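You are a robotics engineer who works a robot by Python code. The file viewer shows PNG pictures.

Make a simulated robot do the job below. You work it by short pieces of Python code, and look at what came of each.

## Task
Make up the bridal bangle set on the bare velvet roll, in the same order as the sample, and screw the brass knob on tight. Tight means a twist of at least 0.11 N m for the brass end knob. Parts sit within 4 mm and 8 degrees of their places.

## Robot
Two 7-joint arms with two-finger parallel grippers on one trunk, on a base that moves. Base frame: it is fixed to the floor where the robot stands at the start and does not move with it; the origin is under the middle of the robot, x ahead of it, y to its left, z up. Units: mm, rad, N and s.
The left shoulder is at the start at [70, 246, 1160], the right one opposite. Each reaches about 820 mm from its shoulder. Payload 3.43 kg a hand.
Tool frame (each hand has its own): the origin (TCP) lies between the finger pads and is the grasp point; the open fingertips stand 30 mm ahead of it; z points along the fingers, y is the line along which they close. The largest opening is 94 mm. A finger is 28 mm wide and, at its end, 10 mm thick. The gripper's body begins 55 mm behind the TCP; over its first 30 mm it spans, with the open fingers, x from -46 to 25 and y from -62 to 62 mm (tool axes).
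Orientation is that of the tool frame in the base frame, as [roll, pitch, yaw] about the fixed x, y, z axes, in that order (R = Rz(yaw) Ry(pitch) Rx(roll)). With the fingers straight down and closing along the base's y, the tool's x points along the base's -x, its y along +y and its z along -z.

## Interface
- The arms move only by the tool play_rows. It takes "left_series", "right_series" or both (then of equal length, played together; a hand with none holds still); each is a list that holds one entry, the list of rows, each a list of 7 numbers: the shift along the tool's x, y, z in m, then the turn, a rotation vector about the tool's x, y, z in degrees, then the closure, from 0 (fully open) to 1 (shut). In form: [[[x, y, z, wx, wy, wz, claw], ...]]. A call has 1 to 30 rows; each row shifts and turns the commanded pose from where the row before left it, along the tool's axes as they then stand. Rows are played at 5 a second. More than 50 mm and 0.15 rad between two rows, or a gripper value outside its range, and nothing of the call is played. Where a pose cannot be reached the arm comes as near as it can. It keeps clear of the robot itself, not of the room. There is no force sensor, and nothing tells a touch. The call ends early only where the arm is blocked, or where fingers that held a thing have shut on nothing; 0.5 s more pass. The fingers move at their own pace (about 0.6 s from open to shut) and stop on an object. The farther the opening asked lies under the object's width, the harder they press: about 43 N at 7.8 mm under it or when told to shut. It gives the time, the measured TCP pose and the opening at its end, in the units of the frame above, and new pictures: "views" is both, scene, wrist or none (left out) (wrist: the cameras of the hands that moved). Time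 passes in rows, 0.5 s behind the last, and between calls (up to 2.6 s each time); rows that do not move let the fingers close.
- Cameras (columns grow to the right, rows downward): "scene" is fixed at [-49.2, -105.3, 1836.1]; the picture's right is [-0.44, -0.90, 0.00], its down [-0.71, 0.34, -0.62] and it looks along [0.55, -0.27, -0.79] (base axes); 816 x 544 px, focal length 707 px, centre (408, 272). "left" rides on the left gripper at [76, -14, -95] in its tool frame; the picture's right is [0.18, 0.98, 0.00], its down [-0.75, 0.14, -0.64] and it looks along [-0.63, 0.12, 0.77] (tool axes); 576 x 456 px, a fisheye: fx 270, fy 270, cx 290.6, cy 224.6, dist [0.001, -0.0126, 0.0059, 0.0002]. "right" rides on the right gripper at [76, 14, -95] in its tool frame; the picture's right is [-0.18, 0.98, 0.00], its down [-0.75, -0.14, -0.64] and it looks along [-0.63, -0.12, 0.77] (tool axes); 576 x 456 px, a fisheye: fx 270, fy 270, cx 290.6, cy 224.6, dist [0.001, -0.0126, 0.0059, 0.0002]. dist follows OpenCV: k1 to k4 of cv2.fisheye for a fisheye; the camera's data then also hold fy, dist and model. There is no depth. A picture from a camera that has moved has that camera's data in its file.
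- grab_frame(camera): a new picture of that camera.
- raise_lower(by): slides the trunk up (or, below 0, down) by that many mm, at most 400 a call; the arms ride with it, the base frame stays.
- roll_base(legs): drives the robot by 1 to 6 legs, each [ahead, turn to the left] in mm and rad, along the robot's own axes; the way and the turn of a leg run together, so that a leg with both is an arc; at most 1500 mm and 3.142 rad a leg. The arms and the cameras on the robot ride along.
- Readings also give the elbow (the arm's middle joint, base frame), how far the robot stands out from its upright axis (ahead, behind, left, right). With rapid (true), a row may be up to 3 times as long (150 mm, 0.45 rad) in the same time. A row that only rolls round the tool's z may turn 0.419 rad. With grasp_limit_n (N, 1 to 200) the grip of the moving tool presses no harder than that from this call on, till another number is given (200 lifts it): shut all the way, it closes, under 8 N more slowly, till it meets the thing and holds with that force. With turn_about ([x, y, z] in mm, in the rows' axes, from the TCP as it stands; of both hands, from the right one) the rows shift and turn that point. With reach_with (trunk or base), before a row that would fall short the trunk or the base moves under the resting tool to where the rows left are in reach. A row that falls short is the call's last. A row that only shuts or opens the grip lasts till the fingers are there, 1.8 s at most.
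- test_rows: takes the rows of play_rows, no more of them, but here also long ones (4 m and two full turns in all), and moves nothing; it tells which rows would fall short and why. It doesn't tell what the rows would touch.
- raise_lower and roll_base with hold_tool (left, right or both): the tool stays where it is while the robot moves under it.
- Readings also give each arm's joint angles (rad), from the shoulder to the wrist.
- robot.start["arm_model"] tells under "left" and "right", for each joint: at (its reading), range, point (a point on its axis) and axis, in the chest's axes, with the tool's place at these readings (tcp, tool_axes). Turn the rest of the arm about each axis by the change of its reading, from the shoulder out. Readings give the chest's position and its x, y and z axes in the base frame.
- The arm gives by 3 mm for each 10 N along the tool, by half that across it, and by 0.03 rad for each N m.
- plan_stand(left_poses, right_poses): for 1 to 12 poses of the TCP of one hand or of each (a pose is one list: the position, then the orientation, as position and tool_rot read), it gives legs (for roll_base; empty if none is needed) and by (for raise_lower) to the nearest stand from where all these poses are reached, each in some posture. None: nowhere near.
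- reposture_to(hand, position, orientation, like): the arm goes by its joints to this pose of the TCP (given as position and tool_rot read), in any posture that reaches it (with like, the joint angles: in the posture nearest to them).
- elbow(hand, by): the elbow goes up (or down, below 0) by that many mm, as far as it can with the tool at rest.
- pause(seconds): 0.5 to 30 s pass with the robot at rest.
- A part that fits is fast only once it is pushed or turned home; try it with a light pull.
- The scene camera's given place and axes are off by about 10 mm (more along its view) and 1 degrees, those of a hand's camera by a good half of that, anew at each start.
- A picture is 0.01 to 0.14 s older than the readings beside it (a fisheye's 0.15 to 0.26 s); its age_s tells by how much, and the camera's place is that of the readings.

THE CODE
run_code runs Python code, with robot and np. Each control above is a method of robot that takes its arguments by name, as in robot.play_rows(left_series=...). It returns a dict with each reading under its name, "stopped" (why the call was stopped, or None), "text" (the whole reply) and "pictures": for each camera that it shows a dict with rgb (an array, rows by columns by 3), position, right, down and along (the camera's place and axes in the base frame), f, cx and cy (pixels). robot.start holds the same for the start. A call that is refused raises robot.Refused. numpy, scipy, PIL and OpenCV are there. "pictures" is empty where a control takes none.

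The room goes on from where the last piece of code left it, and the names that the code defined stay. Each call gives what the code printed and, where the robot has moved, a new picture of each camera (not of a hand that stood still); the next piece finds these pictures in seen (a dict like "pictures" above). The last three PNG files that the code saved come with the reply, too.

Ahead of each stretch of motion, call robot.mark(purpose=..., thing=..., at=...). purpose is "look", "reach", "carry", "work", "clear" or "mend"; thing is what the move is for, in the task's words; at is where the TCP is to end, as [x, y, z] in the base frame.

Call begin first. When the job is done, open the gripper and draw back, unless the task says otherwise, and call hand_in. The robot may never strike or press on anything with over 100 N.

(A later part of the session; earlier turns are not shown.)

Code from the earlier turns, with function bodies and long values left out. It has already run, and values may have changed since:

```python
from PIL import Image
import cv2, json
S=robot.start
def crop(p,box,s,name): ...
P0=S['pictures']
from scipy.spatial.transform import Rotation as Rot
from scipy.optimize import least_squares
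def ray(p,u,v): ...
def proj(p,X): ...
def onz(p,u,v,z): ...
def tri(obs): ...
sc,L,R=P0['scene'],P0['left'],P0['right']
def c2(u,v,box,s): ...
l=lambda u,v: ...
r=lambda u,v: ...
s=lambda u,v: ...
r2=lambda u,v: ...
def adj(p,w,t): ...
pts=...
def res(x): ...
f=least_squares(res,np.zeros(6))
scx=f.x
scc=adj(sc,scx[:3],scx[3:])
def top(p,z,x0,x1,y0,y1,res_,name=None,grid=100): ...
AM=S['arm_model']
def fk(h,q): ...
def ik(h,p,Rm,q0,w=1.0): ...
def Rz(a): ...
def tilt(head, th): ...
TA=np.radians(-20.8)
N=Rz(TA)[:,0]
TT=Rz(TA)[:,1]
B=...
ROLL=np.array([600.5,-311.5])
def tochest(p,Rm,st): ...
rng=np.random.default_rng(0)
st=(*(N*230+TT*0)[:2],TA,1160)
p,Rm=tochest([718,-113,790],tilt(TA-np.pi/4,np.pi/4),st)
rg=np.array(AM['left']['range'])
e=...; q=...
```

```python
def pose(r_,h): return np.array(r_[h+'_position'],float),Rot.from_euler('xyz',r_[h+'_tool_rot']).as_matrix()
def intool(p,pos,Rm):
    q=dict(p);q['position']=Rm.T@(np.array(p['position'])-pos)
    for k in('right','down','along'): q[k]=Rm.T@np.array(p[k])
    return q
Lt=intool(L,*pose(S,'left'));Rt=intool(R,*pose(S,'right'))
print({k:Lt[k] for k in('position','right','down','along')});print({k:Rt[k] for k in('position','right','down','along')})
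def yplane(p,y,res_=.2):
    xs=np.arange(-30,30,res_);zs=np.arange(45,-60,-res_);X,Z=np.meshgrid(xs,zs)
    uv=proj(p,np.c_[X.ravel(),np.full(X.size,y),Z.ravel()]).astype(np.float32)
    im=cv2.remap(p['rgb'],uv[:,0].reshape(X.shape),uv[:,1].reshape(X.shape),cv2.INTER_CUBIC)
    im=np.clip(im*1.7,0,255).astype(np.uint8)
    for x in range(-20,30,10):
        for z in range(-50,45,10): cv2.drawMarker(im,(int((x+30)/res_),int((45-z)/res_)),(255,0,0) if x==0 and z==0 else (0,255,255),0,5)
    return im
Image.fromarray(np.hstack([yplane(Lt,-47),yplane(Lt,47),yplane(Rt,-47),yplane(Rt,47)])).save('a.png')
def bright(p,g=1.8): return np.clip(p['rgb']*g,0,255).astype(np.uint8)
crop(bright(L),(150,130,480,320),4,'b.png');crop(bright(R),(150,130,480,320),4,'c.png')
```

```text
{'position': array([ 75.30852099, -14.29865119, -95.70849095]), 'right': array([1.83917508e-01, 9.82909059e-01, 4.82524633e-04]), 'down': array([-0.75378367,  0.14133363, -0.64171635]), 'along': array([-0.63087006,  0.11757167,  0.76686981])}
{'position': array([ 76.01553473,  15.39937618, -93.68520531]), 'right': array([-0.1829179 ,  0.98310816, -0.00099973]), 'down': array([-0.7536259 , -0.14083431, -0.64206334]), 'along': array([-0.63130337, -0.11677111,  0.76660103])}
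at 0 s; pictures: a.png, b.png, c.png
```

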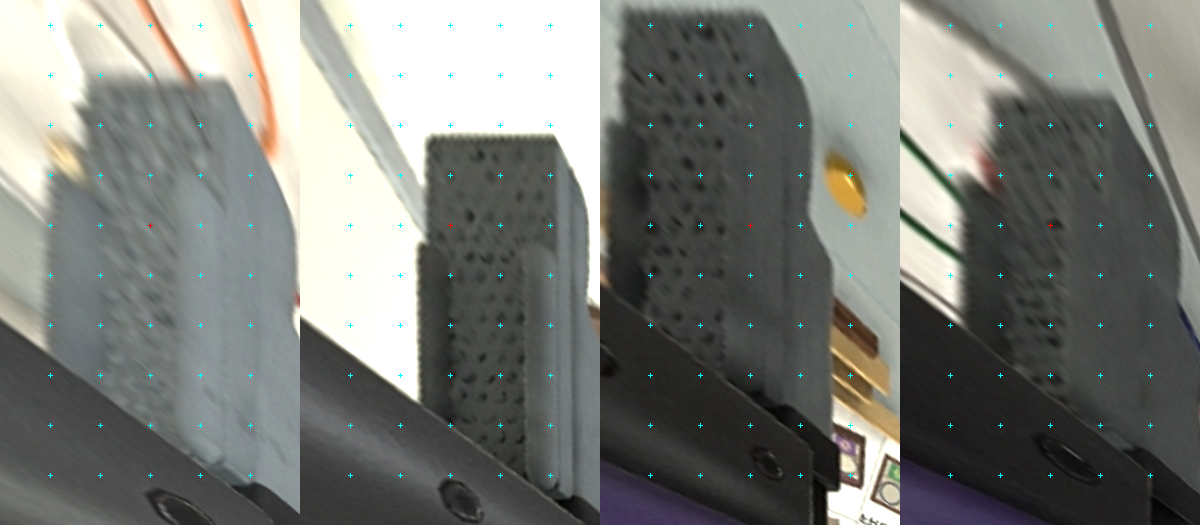

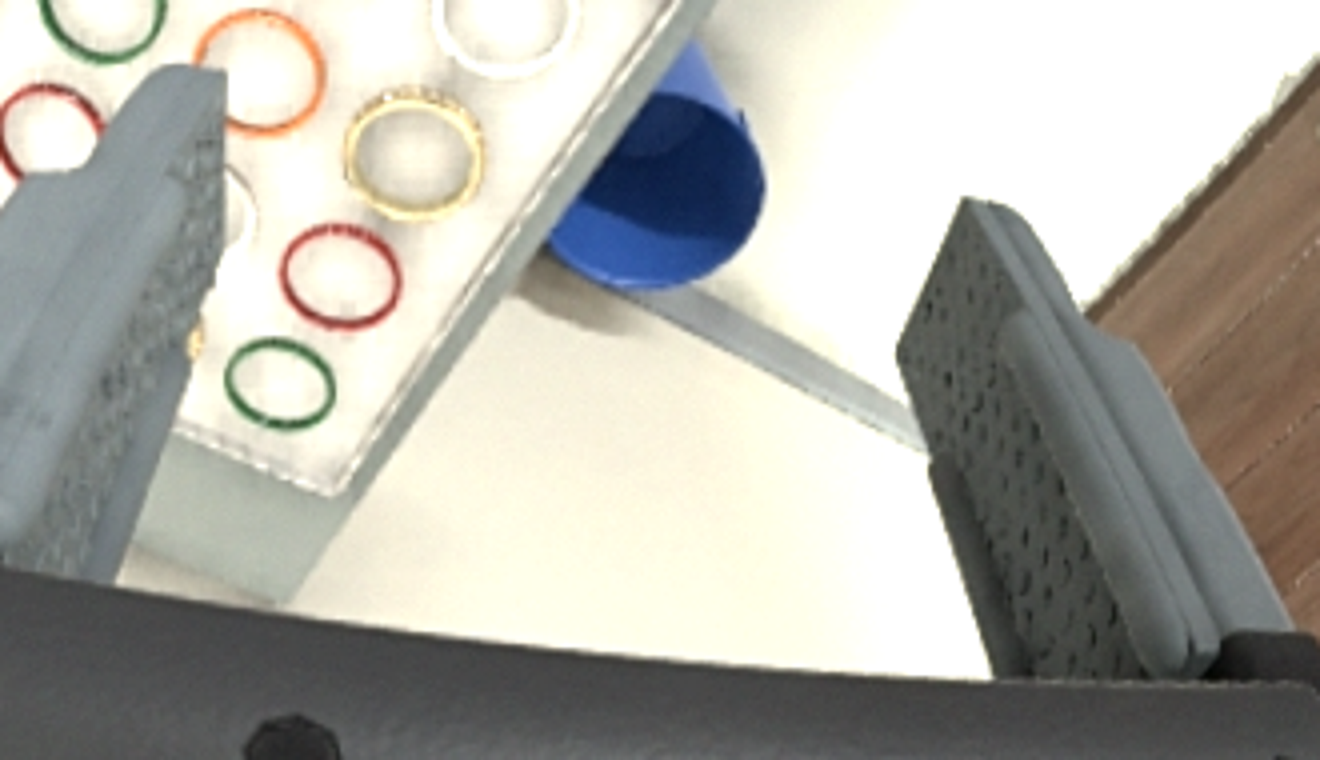

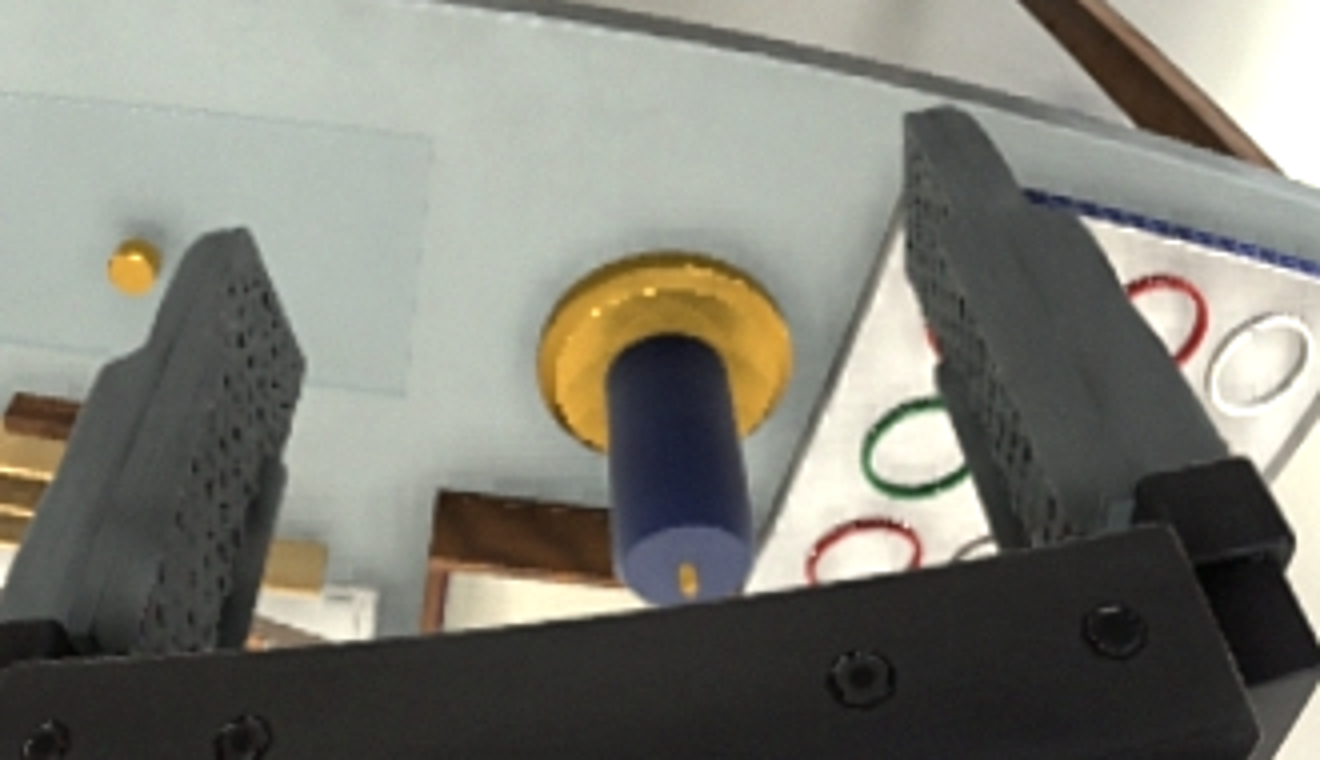

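```python
def uv_(p): return np.array([p[0]*N[0]+p[1]*N[1],p[0]*TT[0]+p[1]*TT[1]]).round()
def xy(u,v): return (N*u+TT*v)[:2]
print('leg',uv_(onz(R,381,101,0)),uv_(onz(L,297,68,0)),'leg2',uv_(onz(R,56,83,0)))
print('card',tri([(scc,735,297),(R,-10,225)]),tri([(scc,676.5,335),(R,20.5,203)]))
X=tri([(scc,639,111),(R,73,364)]);print('poster top',X,uv_(X[0]),uv_(onz(scc,633,266,758)),uv_(onz(scc,416,280,758)))
def eul(Rm): return Rot.from_matrix(Rm).as_euler('xyz').tolist()
TH=np.radians(48);RB=tilt(TA-np.pi/4,TH);CP=np.array([-11.7,0,27.7])
def tcp_for(c,Rm=RB): return np.array(c,float)-Rm@CP
lp=[[*tcp_for([*B[k],764]),*eul(RB)] for k in('W1','R2','G2','GD')]+[[*tcp_for([*ROLL,z]),*eul(RB)] for z in(779,930)]+[[*tcp_for([*B['W1'],900]),*eul(RB)]]
rp=[[*ROLL,925,np.pi,0,np.pi+TA]]
print(robot.plan_stand(left_poses=lp,right_poses=rp)['text'])
print(robot.plan_stand(right_poses=[[632,-1108,795,np.pi,0,np.pi-1],[632,-1108,900,np.pi,0,np.pi-1]])['text'])
for u0,v0,hd,hz in [(230,0,0,1160),(230,0,0,1060),(230,0,0,1000),(200,50,0,1030),(230,100,-.3,1030),(230,-50,-.3,1030),(250,-100,0,1030)]:
    st=(*xy(u0,v0),TA+hd,hz);print(u0,v0,hd,hz)
    for P in lp:
        q,e=ik('left',*tochest(P[:3],RB,st),np.array([1.2,.4,.5,1.6,0,-.6,1.5]));print('   ',q.round(2),round(e,1),fk('left',q)[2][3].round())
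```

```text
leg [570. 257.] [566. 269.] leg2 [  599. -1366.]
card (array([ 363.1, -849.8,  939.7]), [np.float64(1.3), np.float64(1.3)]) (array([ 363.6, -749.8,  904.1]), [np.float64(2.8), np.float64(2.8)])
poster top (array([ 733.8, -926. , 1016.2]), [np.float64(4.9), np.float64(4.9)]) [1015. -605.] [ 866. -612.] [ 874. -191.]
legs: [[0.0, -0.644], [375.0, 0.0], [0.0, 0.644]]
by: 0.0
legs: [[0.0, -0.876], [585.8, 0.0], [0.0, 0.876]]
by: 0.0
230 0 0 1160
    [ 1.71  1.48  0.56  2.2  -0.14  0.15  1.13] 0.0 [115. 533. -19.]
    [ 1.46  0.81  0.81  2.23 -0.39  0.81  1.42] 0.0 [281. 441. -45.]
    [ 1.53  0.71  0.83  1.2   0.19 -0.34  1.58] 0.0 [303. 418. -29.]
    [ 1.56  0.35  0.79  1.22  0.32 -0.03  1.56] 0.0 [349. 326. -25.]
    [ 1.58  0.24  0.87  1.92 -0.07  0.87  1.58] 0.0 [357. 292. -17.]
    [2.14 0.23 0.88 2.16 0.38 0.73 1.65] 0.0 [322. 289. 138.]
    [ 1.36  1.81  1.34  2.48  1.25  0.5  -0.29] 2.6 [ 29. 535.   2.]
230 0 0 1060
    [ 1.28  1.75  1.29  2.43  1.11  0.39 -0.16] 0.1 [ 45. 536.  -1.]
    [ 1.92  0.81  0.67  2.46 -0.11  0.81  1.44] 0.0 [277. 444.  51.]
    [ 1.9   0.74  0.61  1.42  0.12 -0.35  1.81] 0.0 [290. 430.  51.]
    [ 1.9   0.34  0.62  1.44  0.29 -0.05  1.82] 0.0 [341. 327.  67.]
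    [1.94 0.23 0.87 2.1  0.2  0.82 1.63] 0.0 [344. 291.  86.]
    [2.58 0.18 0.85 2.19 0.86 0.42 1.67] 0.0 [239. 275. 235.]
    [ 0.92  1.91  2.14  2.48 -1.04 -0.67  2.97] 21.7 [ 22. 528.  56.]
230 0 0 1000
    [ 0.5   1.89  2.22  2.48 -1.41 -0.31  2.97] 10.2 [ 52. 528.  70.]
    [2.34 0.59 0.52 2.48 0.02 0.6  1.8 ] 20.1 [266. 396. 154.]
    [ 2.12  0.71  0.47  1.49  0.2  -0.4   1.89] 0.0 [279. 424.  97.]
    [ 2.09  0.31  0.54  1.51  0.34 -0.12  1.94] 0.0 [326. 319. 117.]
    [2.17 0.23 0.89 2.17 0.42 0.71 1.65] 0.0 [317. 289. 147.]
    [2.46 0.39 1.09 2.15 1.22 0.68 1.05] 0.0 [255. 334. 207.]
    [ 0.81  2.02  2.47  2.48 -0.76 -0.76  2.97] 16.4 [  7. 516.  91.]
200 50 0 1030
    [ 2.64  1.04 -0.03  2.44 -0.08  0.23  1.58] 0.0 [166. 497. 114.]
    [2.03 0.56 0.76 2.36 0.09 0.78 1.56] 0.0 [308. 384.  95.]
    [ 1.95  0.56  0.57  1.34  0.23 -0.36  1.89] 0.0 [315. 386.  71.]
    [ 1.94  0.12  0.55  1.26  0.36 -0.16  2.01] 0.0 [349. 267.  80.]
    [2.05 0.05 0.9  1.92 0.45 0.68 1.65] 0.0 [336. 239. 117.]
    [2.37 0.18 1.06 1.96 1.16 0.62 1.15] 0.0 [282. 274. 198.]
    [ 2.94  0.83  0.07  2.41 -0.9  -0.13  2.97] 48.1 [139. 458. 187.]
230 100 -0.3 1030
    [ 0.15  1.96  2.2   2.48 -0.73  0.22  2.03] 69.1 [ 74. 523.  89.]
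    [ 1.99  0.64  0.71  2.48 -0.03  1.15  1.6 ] 28.8 [302. 403.  80.]
    [ 2.37  0.96  0.18  1.83  0.2  -0.05  1.71] 0.0 [210. 480. 103.]
    [2.11 0.53 0.5  1.73 0.36 0.21 1.76] 0.0 [303. 382. 109.]
    [2.09 0.2  0.85 2.13 0.35 0.98 1.75] 0.0 [329. 283. 127.]
    [2.52 0.3  0.95 2.16 1.02 0.79 1.43] 0.0 [248. 309. 221.]
    [ 0.6   2.3   2.52  2.48  2.34  0.57 -0.63] 95.2 [-12. 475. 161.]
230 -50 -0.3 1030
    [ 0.95  2.42  1.41  2.48 -0.26 -0.35  1.55] 3.6 [-94. 459. 112.]
    [ 0.    1.83  2.41  2.48 -0.18  0.32  1.44] 74.0 [ 92. 531.  56.]
    [ 1.72  1.6   1.12  1.67 -0.84 -0.64  2.5 ] 0.0 [ 91. 537. -10.]
    [ 2.32  0.91  0.24  1.83  0.21 -0.    1.71] 0.0 [224. 470. 104.]
    [2.23 0.73 0.55 2.48 0.06 0.91 1.65] 6.8 [264. 428. 118.]
    [2.82 0.78 0.61 2.48 1.11 0.68 1.11] 17.6 [162. 437. 200.]
    [ 1.86  2.54  1.57  2.48  1.62  1.39 -0.98] 26.8 [-142.  436.  -63.]
250 -100 0 1030
    [ 1.06  2.04  1.56  2.34 -0.76 -0.5   2.15] 0.0 [-21. 518.  51.]
    [ 2.52  0.89 -0.    2.48 -0.63  0.35  2.12] 34.4 [200. 471. 132.]
    [ 2.03  0.95  0.53  1.4   0.07 -0.58  1.86] 0.0 [243. 473.  58.]
    [ 2.06  0.61  0.53  1.6   0.22 -0.17  1.8 ] 0.0 [299. 400.  92.]
    [2.12 0.6  0.72 2.39 0.14 0.73 1.56] 0.0 [295. 394. 111.]
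    [2.94 0.37 0.57 2.44 0.84 0.15 1.75] 0.0 [150. 335. 265.]
    [ 1.28  2.19  1.86  2.42 -0.61 -0.94  2.59] 0.0 [-67. 498.  51.]
at 0 s; pictures: scene
```

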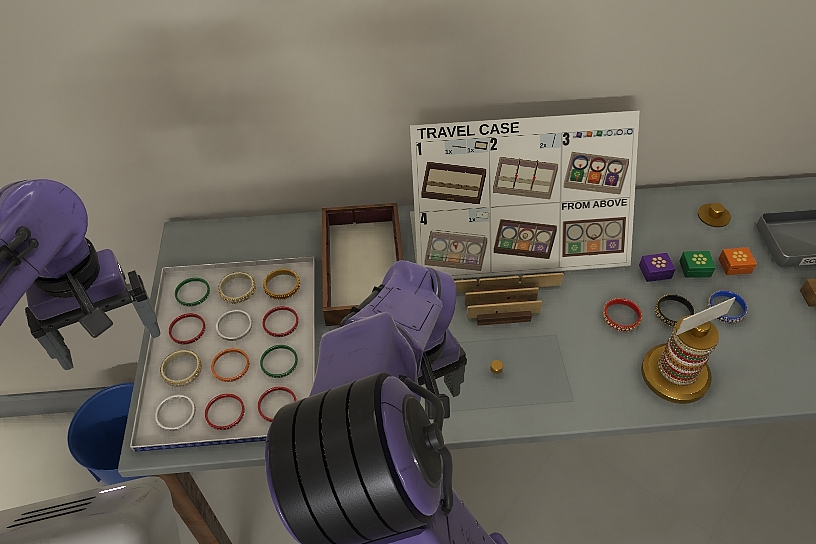

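```python
from scipy.spatial.transform import Slerp
print('wall',uv_(onz(scc,0,418,0)),uv_(onz(scc,70,412,0)),uv_(onz(L,380,243,0)),'table back',uv_(onz(scc,700,183,758)),uv_(onz(scc,200,220,758)))
def simpath(h,q,st,p1,R1,n=8):
    p0,R0,_=fk(h,q);p1,R1=tochest(p1,R1,st);sl=Slerp([0,1],Rot.from_matrix([R0,R1]));em=0;m6=9
    for t in np.linspace(0,1,n+1)[1:]:
        q,e=ik(h,p0+(p1-p0)*t,sl(t).as_matrix(),q);em=max(em,e);m6=min(m6,abs(q[5]))
    return q,em,m6
for u0,v0,hd,hz in [(110,0,-.42,1160),(200,-100,0,1160),(170,-70,-.2,1160)]:
    st=(*xy(u0,v0),TA+hd,hz);print(u0,v0,hd,hz);q=np.array(AM['left']['at'])
    for nm,c in [('K1up',[*B['K1'],950]),('K1',[*B['K1'],764]),('top',[*ROLL,930]),('bot',[*ROLL,779]),('W1u',[*B['W1'],830]),('W1',[*B['W1'],764]),('top',[*ROLL,930]),('G2',[*B['G2'],764]),('top',[*ROLL,930]),('GD',[*B['GD'],764]),('top',[*ROLL,930]),('R2',[*B['R2'],764]),('R2u',[*B['R2'],900])]:
        q,e,m6=simpath('left',q,st,tcp_for(c),RB,16 if nm=='K1up' else 6);print('   ',nm,q.round(2),round(e,1),round(m6,2),fk('left',q)[2][3].round())
```

```text
wall [1106. 1017.] [1107.  816.] [1171. 1301.] table back [1080. -818.] [1083.  246.]
110 0 -0.42 1160
    K1up [ 2.93  0.6  -0.74  2.09  1.4  -0.65  0.91] 0.0 0.65 [139. 427. 218.]
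    K1 [ 2.36  1.12 -0.34  1.8   1.63 -0.53  0.32] 0.0 0.53 [173. 511.  64.]
    top [ 2.56 -0.09  0.07  2.19  2.83 -0.58  0.41] 0.0 0.49 [252. 219. 225.]
    bot [ 2.05 -0.12 -0.03  1.9   2.83 -0.82  0.49] 28.2 0.71 [338. 213. 107.]
    W1u [ 2.15  0.33 -0.73  2.22  2.42 -1.49  0.62] 0.0 0.92 [306. 359. 127.]
    W1 [ 1.99  0.51 -0.57  2.07  2.44 -1.4   0.46] 0.0 1.4 [304. 402.  76.]
    top [ 2.57 -0.13  0.06  2.19  2.81 -0.6   0.47] 0.0 0.6 [251. 208. 225.]
    G2 [ 1.65  0.57 -0.3   0.95  1.87 -1.    1.25] 0.0 0.66 [311. 409.  -9.]
    top [ 2.57 -0.21  0.03  2.19  2.76 -0.64  0.62] 0.0 0.64 [248. 185. 222.]
    GD [ 1.7   0.23 -0.26  1.09  2.06 -0.75  1.14] 0.0 0.68 [351. 320.   9.]
    top [ 2.57 -0.27  0.01  2.19  2.73 -0.67  0.7 ] 0.0 0.67 [246. 170. 219.]
    R2 [ 2.04  0.58 -0.03  2.19  2.81 -0.99 -0.16] 10.5 0.8 [299. 405.  83.]
    R2u [ 2.65  0.45 -0.23  2.48  2.71 -0.72 -0.06] 0.0 0.72 [216. 377. 215.]
200 -100 0 1160
    K1up [ 2.79  0.76 -0.29  1.98  0.8  -0.55  1.25] 0.0 0.55 [167. 452. 181.]
    K1 [ 1.99  1.03  0.2   1.69  0.97 -0.42  0.72] 0.0 0.41 [223. 491.  37.]
    top [1.9  0.77 1.   2.25 0.49 0.72 1.04] 0.0 0.06 [288. 430.  58.]
    bot [ 1.47  0.66  0.97  2.   -0.05  0.67  1.31] 0.0 0.67 [310. 406. -41.]
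    W1u [ 2.94  1.2  -0.6   2.11  0.49 -0.28  0.93] 0.0 0.07 [112. 523.  82.]
    W1 [ 2.55  1.42 -0.27  1.97  0.26 -0.23  0.98] 0.0 0.23 [113. 534.  13.]
    top [2.05 0.69 0.86 2.25 0.45 0.63 1.23] 0.0 0.05 [290. 413.  92.]
    G2 [ 1.5   0.6   0.58  0.77  0.69 -0.78  1.51] 0.0 0.0 [316. 396. -43.]
    top [2.07 0.67 0.83 2.25 0.43 0.62 1.28] 0.0 0.0 [290. 408.  99.]
    GD [ 1.57  0.43  0.66  1.06  0.6  -0.32  1.43] 0.0 0.05 [341. 350. -23.]
    top [2.1  0.65 0.8  2.25 0.42 0.6  1.33] 0.0 0.05 [290. 404. 106.]
    R2 [ 1.58  1.14  0.7   2.18 -0.37  0.42  1.45] 0.0 0.42 [210. 501. -21.]
    R2u [2.51 1.11 0.16 2.47 0.27 0.35 1.17] 0.0 0.35 [172. 504.  90.]
170 -70 -0.2 1160
    K1up [ 2.94  0.69 -0.6   2.06  1.09 -0.61  1.05] 0.0 0.61 [137. 443. 204.]
    K1 [ 2.27  1.2  -0.1   1.77  1.11 -0.4   0.55] 0.0 0.4 [167. 517.  43.]
    top [2.05 0.89 0.83 2.3  0.42 0.75 1.17] 0.0 0.14 [256. 457.  74.]
    bot [ 1.58  0.76  0.83  2.04 -0.16  0.73  1.52] 0.0 0.73 [295. 430. -18.]
    W1u [ 1.74  2.1   0.88  2.18  1.69  0.56 -1.02] 0.1 0.29 [-52. 508. -40.]
    W1 [ 1.86  1.99  0.59  2.03  1.9   0.37 -1.2 ] 0.0 0.37 [-21. 518. -53.]
    top [ 2.94  2.54 -0.23  2.48  0.16  1.26 -0.26] 77.6 0.36 [  49.  406. -243.]
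    G2 [ 2.94  2.11  0.    1.61  1.45  0.7  -1.04] 114.0 0.7 [  69.  495. -151.]
    top [ 2.94  2.54 -0.23  2.48  0.16  1.26 -0.26] 77.6 0.69 [  49.  406. -243.]
    GD [ 2.94  2.54 -0.02  1.86  0.77  0.77 -0.74] 156.7 0.77 [  51.  411. -239.]
    top [ 2.94  2.54 -0.23  2.48  0.16  1.26 -0.26] 77.6 0.87 [  49.  406. -243.]
    R2 [ 2.59  2.52 -0.03  2.23  0.49  0.89 -0.53] 0.0 0.89 [ -28.  413. -217.]
    R2u [ 2.69  2.32  0.17  2.48  0.56  1.2  -0.37] 11.7 0.93 [  11.  462. -187.]
at 0 s; pictures: none, as the robot has not moved
```

```python
tgt=xy(210,-96);a=np.arctan2(tgt[1],tgt[0]);d=np.hypot(*tgt)
robot.mark(purpose='reach',thing='bangles in the tray',at=[*(tgt+(Rz(TA)@np.array(S['left_position']))[:2]).round().tolist(),1146])
cur=robot.roll_base(legs=[[0,float(a)],[float(d),0],[0,float(TA-a)]])
print(cur['text'])
print({a:b for a,b in cur['pictures']['scene'].items() if a!='rgb'})
```

```text
time: 5.5
left_position: [692.0, -346.0, 1146.7]
left_tool_rot: [3.14, 0.0, 2.787]
left_opening: 94.1
left_joint angles: [2.433, -0.176, 0.534, 1.023, 0.3, -1.707, 1.073]
left_elbow: [479.7, -86.2, 1358.2]
right_position: [404.8, -584.1, 1043.1]
right_tool_rot: [3.142, 0.0, 2.787]
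right_opening: 94.2
right_joint angles: [2.96, -0.328, -0.351, 2.265, 0.763, -1.019, -0.365]
right_elbow: [244.5, -365.5, 1424.7]
trunk travel left (down, up): [-740.0, 100.0]
robot x, y, heading: [162.8, -159.7, -0.352]
stands out: [621.0, 272.0, 310.0, 375.0]
chest position: [161.2, -160.4, 1160.5]
chest axes: [[0.9381, -0.3465, -0.0002], [0.3465, 0.9381, -0.0005], [0.0004, 0.0004, 1.0]]
{'position': array([ -49.2, -105.3, 1836.1]), 'right': array([-0.4381, -0.8989,  0.    ]), 'down': array([-0.7072,  0.3446, -0.6173]), 'along': array([ 0.5549, -0.2704, -0.7867]), 'f': 707.4, 'cx': 408.0, 'cy': 272.0, 'age_s': 0.083}
at 5 s; pictures: scene, right, left
```

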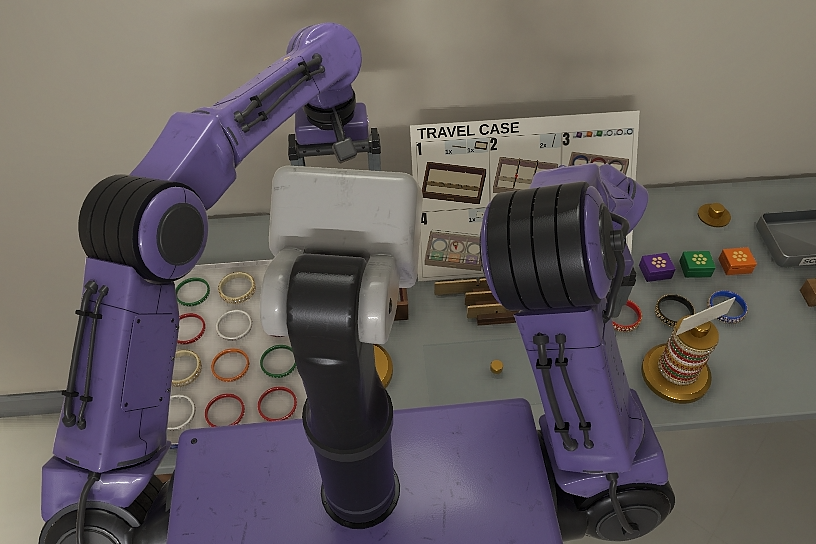

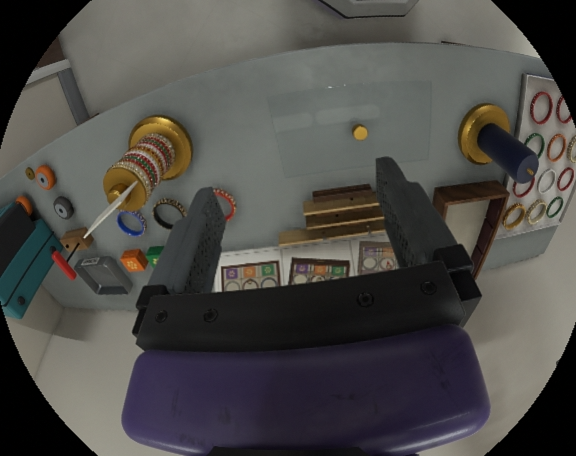

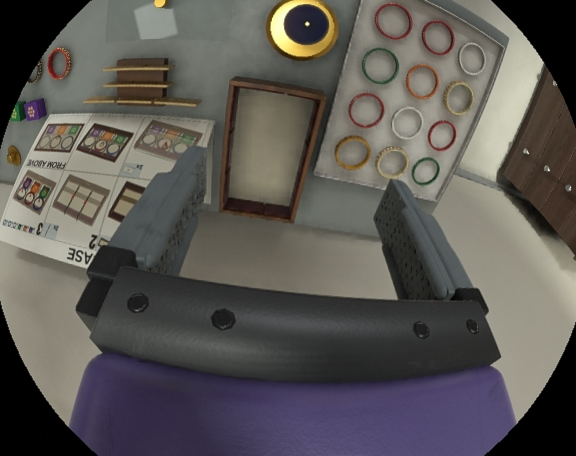

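```python
VIEWS={'left':[(L,*pose(S,'left'))],'right':[(R,*pose(S,'right'))]}
for h in VIEWS: VIEWS[h].append((seen[h],*pose(cur,h)))
crop(seen['right'],(80,105,210,235),8,'a.png')
crop(seen['left'],(260,0,520,210),4.5,'b.png')
crop(seen['right'],(440,70,576,240),6,'c.png')
g=robot.grab_frame(camera='left');print(g.keys());print(g['text'])
for h in VIEWS:
    t=intool(*VIEWS[h][-1]);print(h,t['position'].round(1),t['along'].round(4))
def rows_from(p0,R0,seq):
    rows=[]
    for p,Rm,c in seq:
        rows.append([*(R0.T@(p-p0)/1000).tolist(),*np.degrees(Rot.from_matrix(R0.T@Rm).as_rotvec()).tolist(),float(c)]);p0,R0=p,Rm
    return rows
def ease(n): t=np.linspace(0,1,n+1)[1:]; return t*t*(3-2*t)
def line(p0,R0,c0,p1,R1,c1,v=40,w=.13,nmin=2):
    ang=np.linalg.norm(Rot.from_matrix(R0.T@R1).as_rotvec())
    n=int(max(nmin,np.ceil(1.25*max(np.linalg.norm(p1-p0)/v,ang/w))))
    t=np.linspace(0,1,n+1)[1:];s=.5*t+.5*ease(n);sl=Slerp([0,1],Rot.from_matrix([R0,R1]))
    return [(p0+(p1-p0)*a,sl(min(a,1)).as_matrix(),c0+(c1-c0)*a) for a in s]
p0,R0=pose(cur,'left')
for k in('K1','K2'):
    sq=line(p0,R0,0,tcp_for([*B[k],880]),RB,0);print(len(sq))
    print(robot.test_rows(left_series=[rows_from(p0,R0,sq)])['text'])
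    st=(161.2,-160.4,-.354,1160.5)
    print(simpath('left',np.array(cur['left_joint angles']),st,sq[-1][0],RB,20))
```

```text
dict_keys(['stopped', 'text', 'taken', 'pictures'])
taken
left [ 77.  -12.3 -94.5] [-0.6306  0.1177  0.7671]
right [ 77.1  13.2 -93.6] [-0.6314 -0.1182  0.7663]
24
every row is in reach
(array([ 2.57664322,  0.95007984, -0.1483756 ,  1.94530145,  0.71514441,
       -0.39292995,  1.08832665]), np.float64(0.0004699282711481181), np.float64(0.39292994644684454))
24
every row is in reach
(array([ 2.02106663,  0.43838745,  0.2317435 ,  1.30043006,  0.98771594,
       -0.56538895,  1.40256329]), np.float64(0.0008854191574810684), np.float64(0.5653889521747858))
at 5 s; pictures: scene, a.png, b.png, c.png
```

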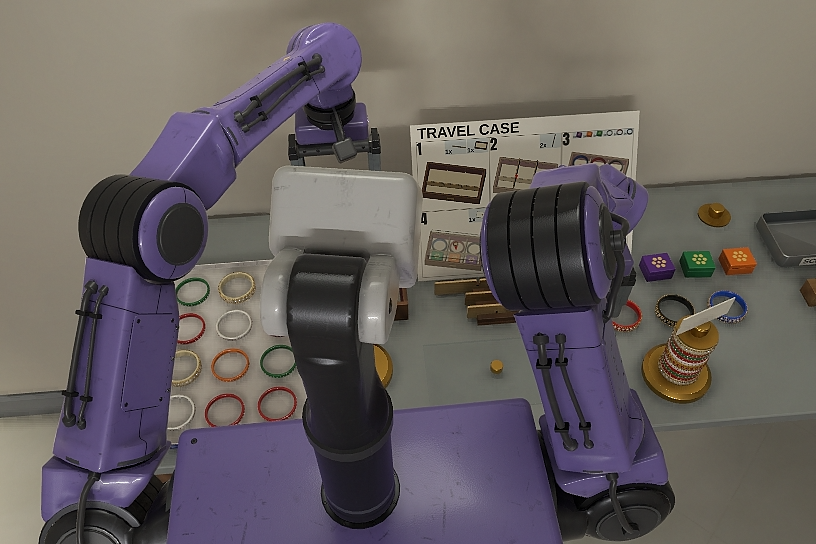

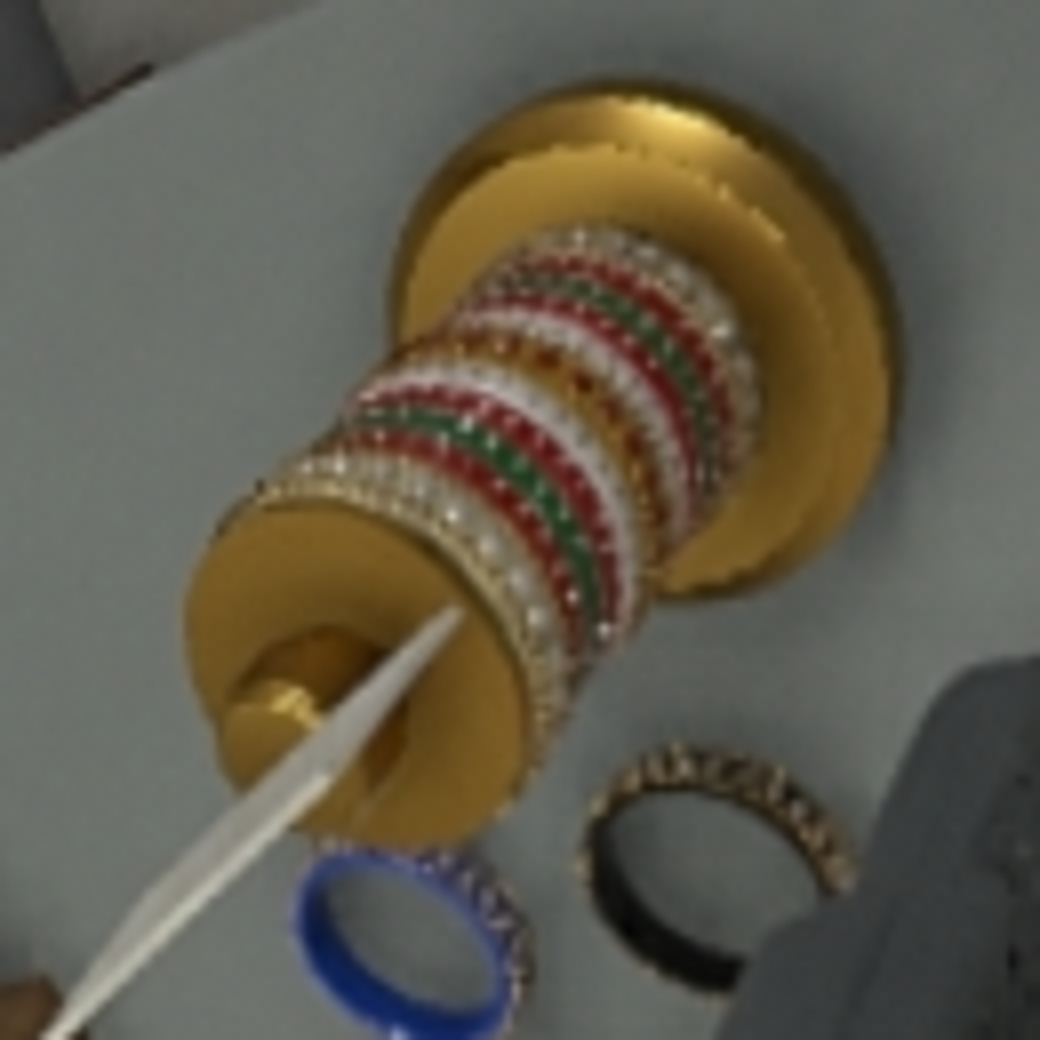

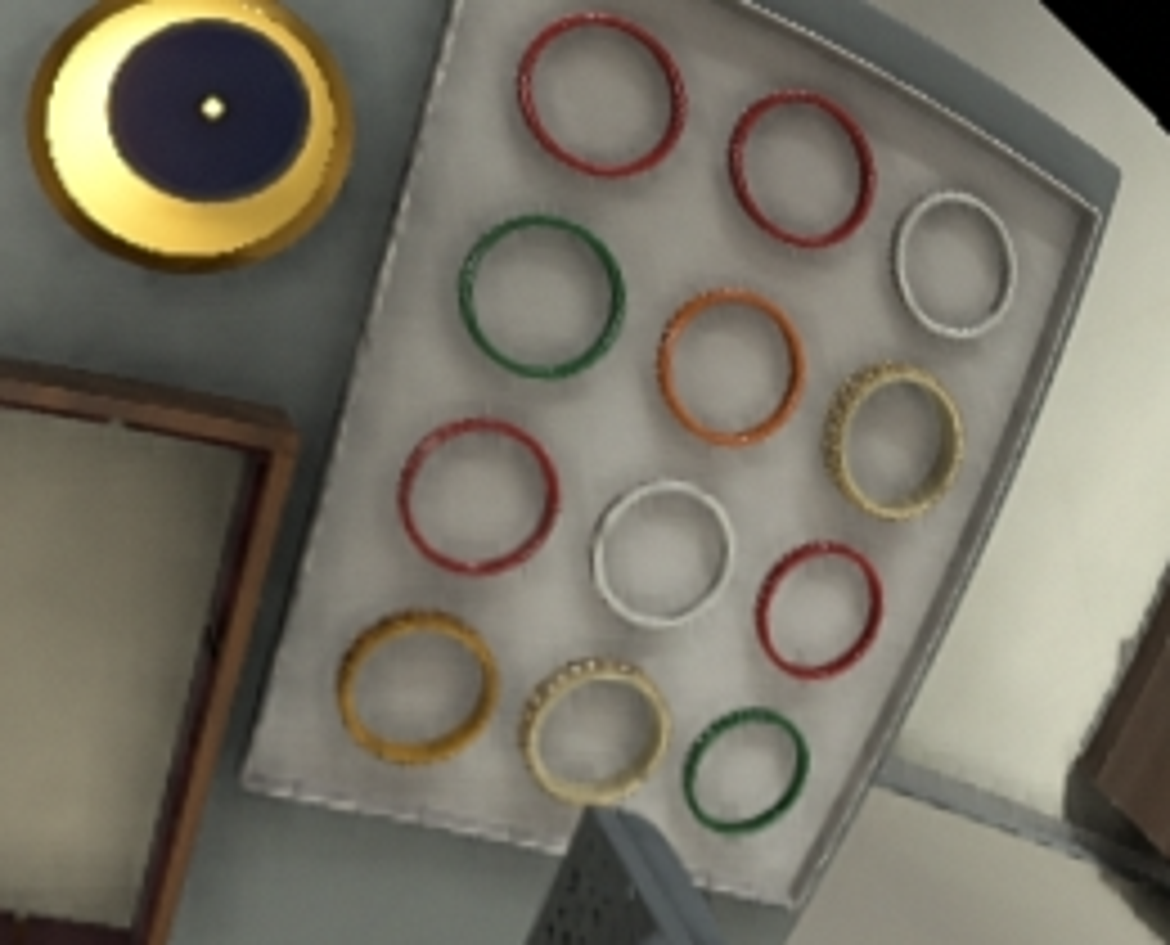

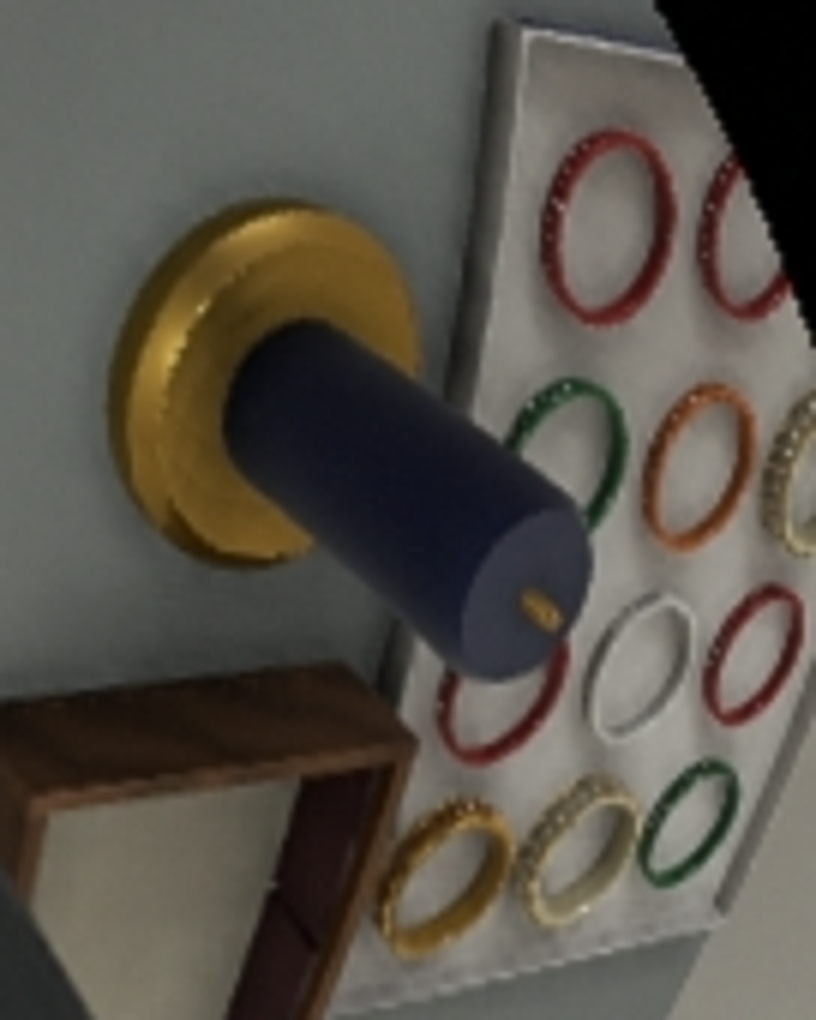

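```python
CMD={h:[*pose(cur,h),0.0] for h in('left','right')}
LOG=[]
def play(h,seq,views='wrist',**kw):
    global cur
    p0,R0,c0=CMD[h];rows=rows_from(p0,R0,seq)
    for i in range(0,len(rows),30):
        last=i+30>=len(rows)
        cur=robot.play_rows(**{h+'_series':[rows[i:i+30]]},views=views if last else 'none',**kw)
        if cur['stopped']: print('STOPPED',cur['text']);CMD[h]=[*pose(cur,h),seq[min(i+29,len(seq)-1)][2]];raise RuntimeError('stopped')
    CMD[h]=list(seq[-1]);p,Rm=pose(cur,h)
    print(h,'t',cur['time'],'pos',p,'err',(p-CMD[h][0]).round(1),'rot err',Rot.from_matrix(Rm@CMD[h][1].T).as_rotvec().round(4),'open',cur[h+'_opening'],'q',cur[h+'_joint angles'])
    LOG.append((h,CMD[h][:],p,Rm))
    if h in cur['pictures']: VIEWS[h].append((cur['pictures'][h],p,Rm))
    return cur
robot.mark(purpose='reach',thing='first pale gold bangle',at=tcp_for([*B['K1'],765]).round().tolist())
play('left',line(*CMD['left'],tcp_for([*B['K1'],860]),RB,0.0));
print(cur['text'])
```

```text
left t 10.8 pos [745.8 -19.  886.7] err [-1.   1.4 -0.5] rot err [-0.0025 -0.0023 -0.0004] open 94.1 q [2.501, 1.021, -0.087, 1.92, 0.637, -0.358, 1.086]
time: 10.8
left_position: [745.8, -19.0, 886.7]
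left_tool_rot: [-3.14, -0.841, -1.15]
left_opening: 94.1
left_joint angles: [2.501, 1.021, -0.087, 1.92, 0.637, -0.358, 1.086]
left_elbow: [499.8, 239.7, 1259.3]
right_position: [404.6, -584.4, 1043.1]
right_tool_rot: [3.142, 0.0, 2.787]
right_opening: 94.2
right_joint angles: [2.96, -0.328, -0.351, 2.265, 0.763, -1.019, -0.365]
right_elbow: [244.5, -365.5, 1424.7]
left joints allow a turn about the tool's z of: [5.411, -2.269]
trunk travel left (down, up): [-740.0, 100.0]
robot x, y, heading: [162.8, -159.7, -0.352]
stands out: [562.0, 272.0, 568.0, 376.0]
chest position: [160.9, -160.7, 1160.5]
chest axes: [[0.9381, -0.3465, -0.0001], [0.3465, 0.9381, -0.0001], [0.0001, 0.0, 1.0]]
at 11 s; pictures: scene, left
```

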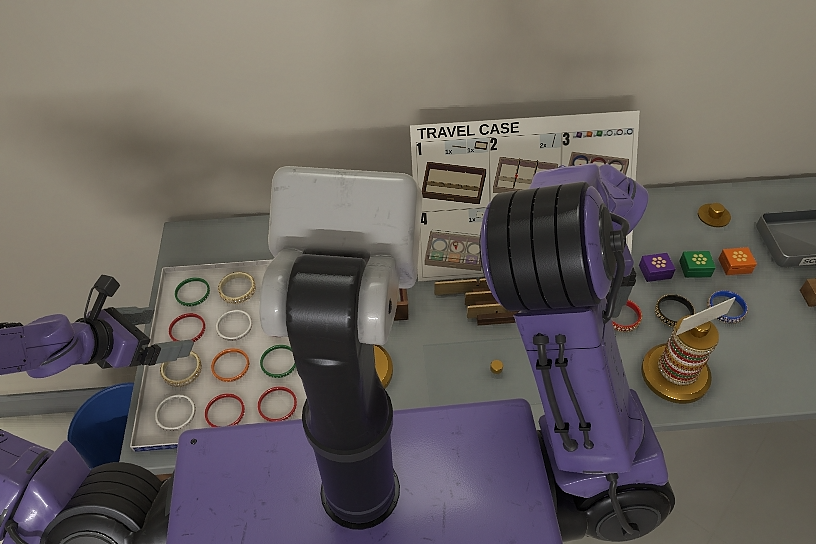

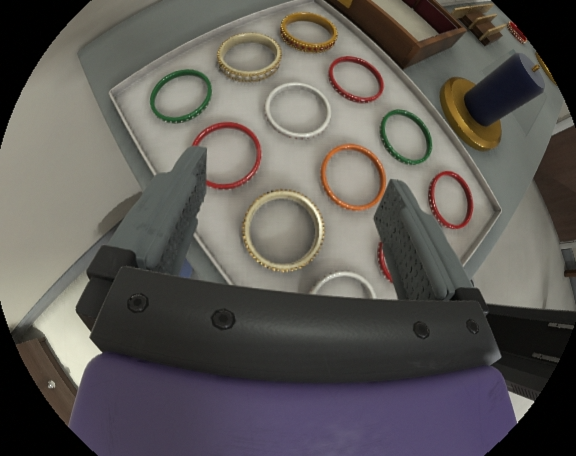

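```python
from scipy.ndimage import map_coordinates
def ortho(t):
    M=np.c_[t['right'],t['down'],t['along']];u,_,vt=np.linalg.svd(M);return u@vt
NOM={'left':(np.array([76.,-14,-95]),ortho(Lt)),'right':(np.array([76.,14,-95]),ortho(Rt))}
for h in NOM:
    Ms=Rot.from_matrix([ortho(intool(*v)) for v in VIEWS[h]]).mean().as_matrix();NOM[h]=(NOM[h][0],Ms)
CAL={'left':np.zeros(6),'right':np.zeros(6)}
def cam(h,pos,Rm,pic=None,cal=None):
    c=CAL[h] if cal is None else cal
    M=Rm@cv2.Rodrigues(np.array(c[:3]))[0]@NOM[h][1]
    q=dict(pic if pic is not None else L);q['position']=pos+Rm@(NOM[h][0]+c[3:6]);q['right'],q['down'],q['along']=M.T
    return q
def vpose(h,i):
    pic,pos,Rm=VIEWS[h][i]
    R2=ortho(pic)@NOM[h][1].T;Rm2=Rot.from_matrix([Rm,R2]).mean().as_matrix()
    p2=np.array(pic['position'])-Rm2@NOM[h][0]
    return (pos+p2)/2,Rm2
def vcam(h,i): return cam(h,*vpose(h,i),VIEWS[h][i][0])
def samp(p,X):
    uv=proj(p,X.reshape(-1,3));im=p['rgb'].astype(float)
    return np.stack([map_coordinates(im[...,c],[uv[:,1],uv[:,0]],order=1,mode='nearest') for c in range(3)],-1).reshape(*X.shape[:-1],3)
def ness(c,k):
    r,g,b=c[...,0],c[...,1],c[...,2];s=r+g+b+30
    if k[0]=='R': return (r-g)/s-.04
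    if k in('G1','G2'): return (g-r)/s-.0
    if k[0]=='W':
        return (s-np.percentile(s,55,axis=-1,keepdims=True))/600-.04
    return (r-b)/s-.05
def fitring(p,c,z,k,it=3,ret=False):
    c=np.array(c,float)[:2];an=np.linspace(0,2*np.pi,90,endpoint=False);rs=np.arange(21,44,.4)
    for _ in range(it):
        X=np.stack([c[0]+np.outer(np.cos(an),rs),c[1]+np.outer(np.sin(an),rs),np.full((len(an),len(rs)),float(z))],-1)
        w=np.clip(ness(samp(p,X),k),0,None);m=w.max(1);ok=m>.4*np.percentile(m,80)
        w=np.clip(w/(m[:,None]+1e-9),.25,.6)-.25
        rr=(w*rs).sum(1)/(w.sum(1)+1e-9);P=c+np.c_[np.cos(an),np.sin(an)]*rr[:,None];P=P[ok]
        f=least_squares(lambda x:np.hypot(*(P-x[:2]).T)-x[2],[*c,31.5],loss='cauchy',f_scale=.6);c=f.x[:2]
    if ret: return P
    return c,f.x[2],(abs(f.fun)<1.2).sum()/90,np.median(abs(f.fun))
ZF=759.
HH={k:(14. if k in('K1','K2','GD') else 8.) for k in B}
OBS=[]
def observe(h,i,keys):
    p=vcam(h,i)
    for k in keys:
        z=ZF+HH[k]/2;u=proj(p,[*B[k],z])[0]
        if not(5<u[0]<571 and 5<u[1]<290): continue
        try: c,r_,fr,md=fitring(p,B[k],z,k)
        except Exception as e: continue
        good=fr>.72 and 28<r_<35
        if good:
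            print(h,i,k,c.round(1),round(r_,1),round(fr,2),round(md,2))
            OBS.append((h,i%len(VIEWS[h]),k,proj(p,[*c,z])[0]))
for h in VIEWS:
    for i in range(len(VIEWS[h])): observe(h,i,B)
crop(seen['left'],(170,70,430,290),4,'a.png')
def tipcrop(p,pts,name):
    ims=[]
    for u,v in pts:
        u=int(round(u));v=int(round(v));im=Image.fromarray(bright(p,1.5)).crop((u-10,v-10,u+10,v+10)).resize((300,300),Image.BICUBIC);ims.append(np.array(im))
    return np.hstack(ims)
TIP={'left':[(206,147),(206,192),(391,179),(374,218)],'right':[(211,186),(226,221),(376,158),(376,197)]}
Image.fromarray(np.vstack([tipcrop(VIEWS['left'][2][0],TIP['left'],0),tipcrop(VIEWS['left'][1][0],TIP['left'],0),tipcrop(VIEWS['right'][0][0],TIP['right'],0),tipcrop(VIEWS['right'][1][0],TIP['right'],0)])).save('b.png')
```

```text
left 0 W1 [665.7   2.2] 32.0 0.84 0.21
left 0 R1 [629.3 -76.1] 31.8 1.0 0.12
left 0 R2 [ 602.3 -162.7] 31.7 1.0 0.1
left 0 K1 [749.3 -30.3] 32.7 0.99 0.18
left 0 O [ 717.4 -112.6] 31.7 0.82 0.11
left 0 G1 [ 685.9 -195.2] 31.7 1.0 0.11
left 0 R3 [832.6 -62.5] 31.8 1.0 0.15
left 0 G2 [916.5 -94.7] 31.7 1.0 0.17
numpy/_core/fromnumeric.py:3860: RuntimeWarning: Mean of empty slice.
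  return _methods._mean(a, axis=axis, dtype=dtype,
numpy/_core/_methods.py:144: RuntimeWarning: invalid value encountered in scalar divide
  ret = ret.dtype.type(ret / rcount)
left 1 W1 [662.1  12.2] 31.7 0.82 0.23
left 1 R1 [626.6 -67.7] 31.4 1.0 0.12
left 1 R2 [ 599.6 -153.6] 31.5 1.0 0.07
left 1 K1 [745.4 -22.5] 32.6 1.0 0.32
left 1 O [ 713.9 -103.8] 31.4 1.0 0.12
left 1 G1 [ 682.3 -185.4] 31.5 1.0 0.05
left 1 R3 [828.  -53.9] 31.4 1.0 0.16
left 1 W2 [ 796.9 -133.8] 31.9 0.77 0.24
left 1 R4 [ 765.3 -217.5] 31.5 0.99 0.11
left 1 G2 [911.2 -85.4] 31.4 1.0 0.1
left 1 K2 [ 880.  -167.9] 32.6 0.98 0.22
left 1 GD [ 848.5 -249.3] 32.2 1.0 0.15
left 2 R2 [ 592.2 -169.6] 32.5 1.0 0.23
left 2 K1 [743.  -32.1] 34.6 1.0 0.23
left 2 O [ 710.4 -117.4] 32.7 1.0 0.14
left 2 G1 [ 678.1 -202.1] 32.5 1.0 0.2
left 2 R3 [828.8 -65.3] 32.7 0.79 0.07
left 2 W2 [ 796.2 -152. ] 33.1 0.97 0.11
left 2 R4 [ 764.  -234.4] 32.4 1.0 0.26
left 2 G2 [914.7 -97.9] 32.6 1.0 0.21
left 2 K2 [ 882.4 -182.4] 33.8 0.96 0.3
left 2 GD [ 849.8 -266.9] 32.8 1.0 0.21
right 1 R2 [ 601.7 -163.5] 30.3 0.99 0.16
right 1 O [ 711.8 -114.3] 30.0 1.0 0.18
right 1 R3 [821.3 -64.9] 29.9 1.0 0.22
right 1 G2 [901.8 -94.7] 29.5 0.92 0.35
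right 1 GD [ 843.  -253.8] 30.7 0.76 0.52
at 11 s; pictures: a.png, b.png
```

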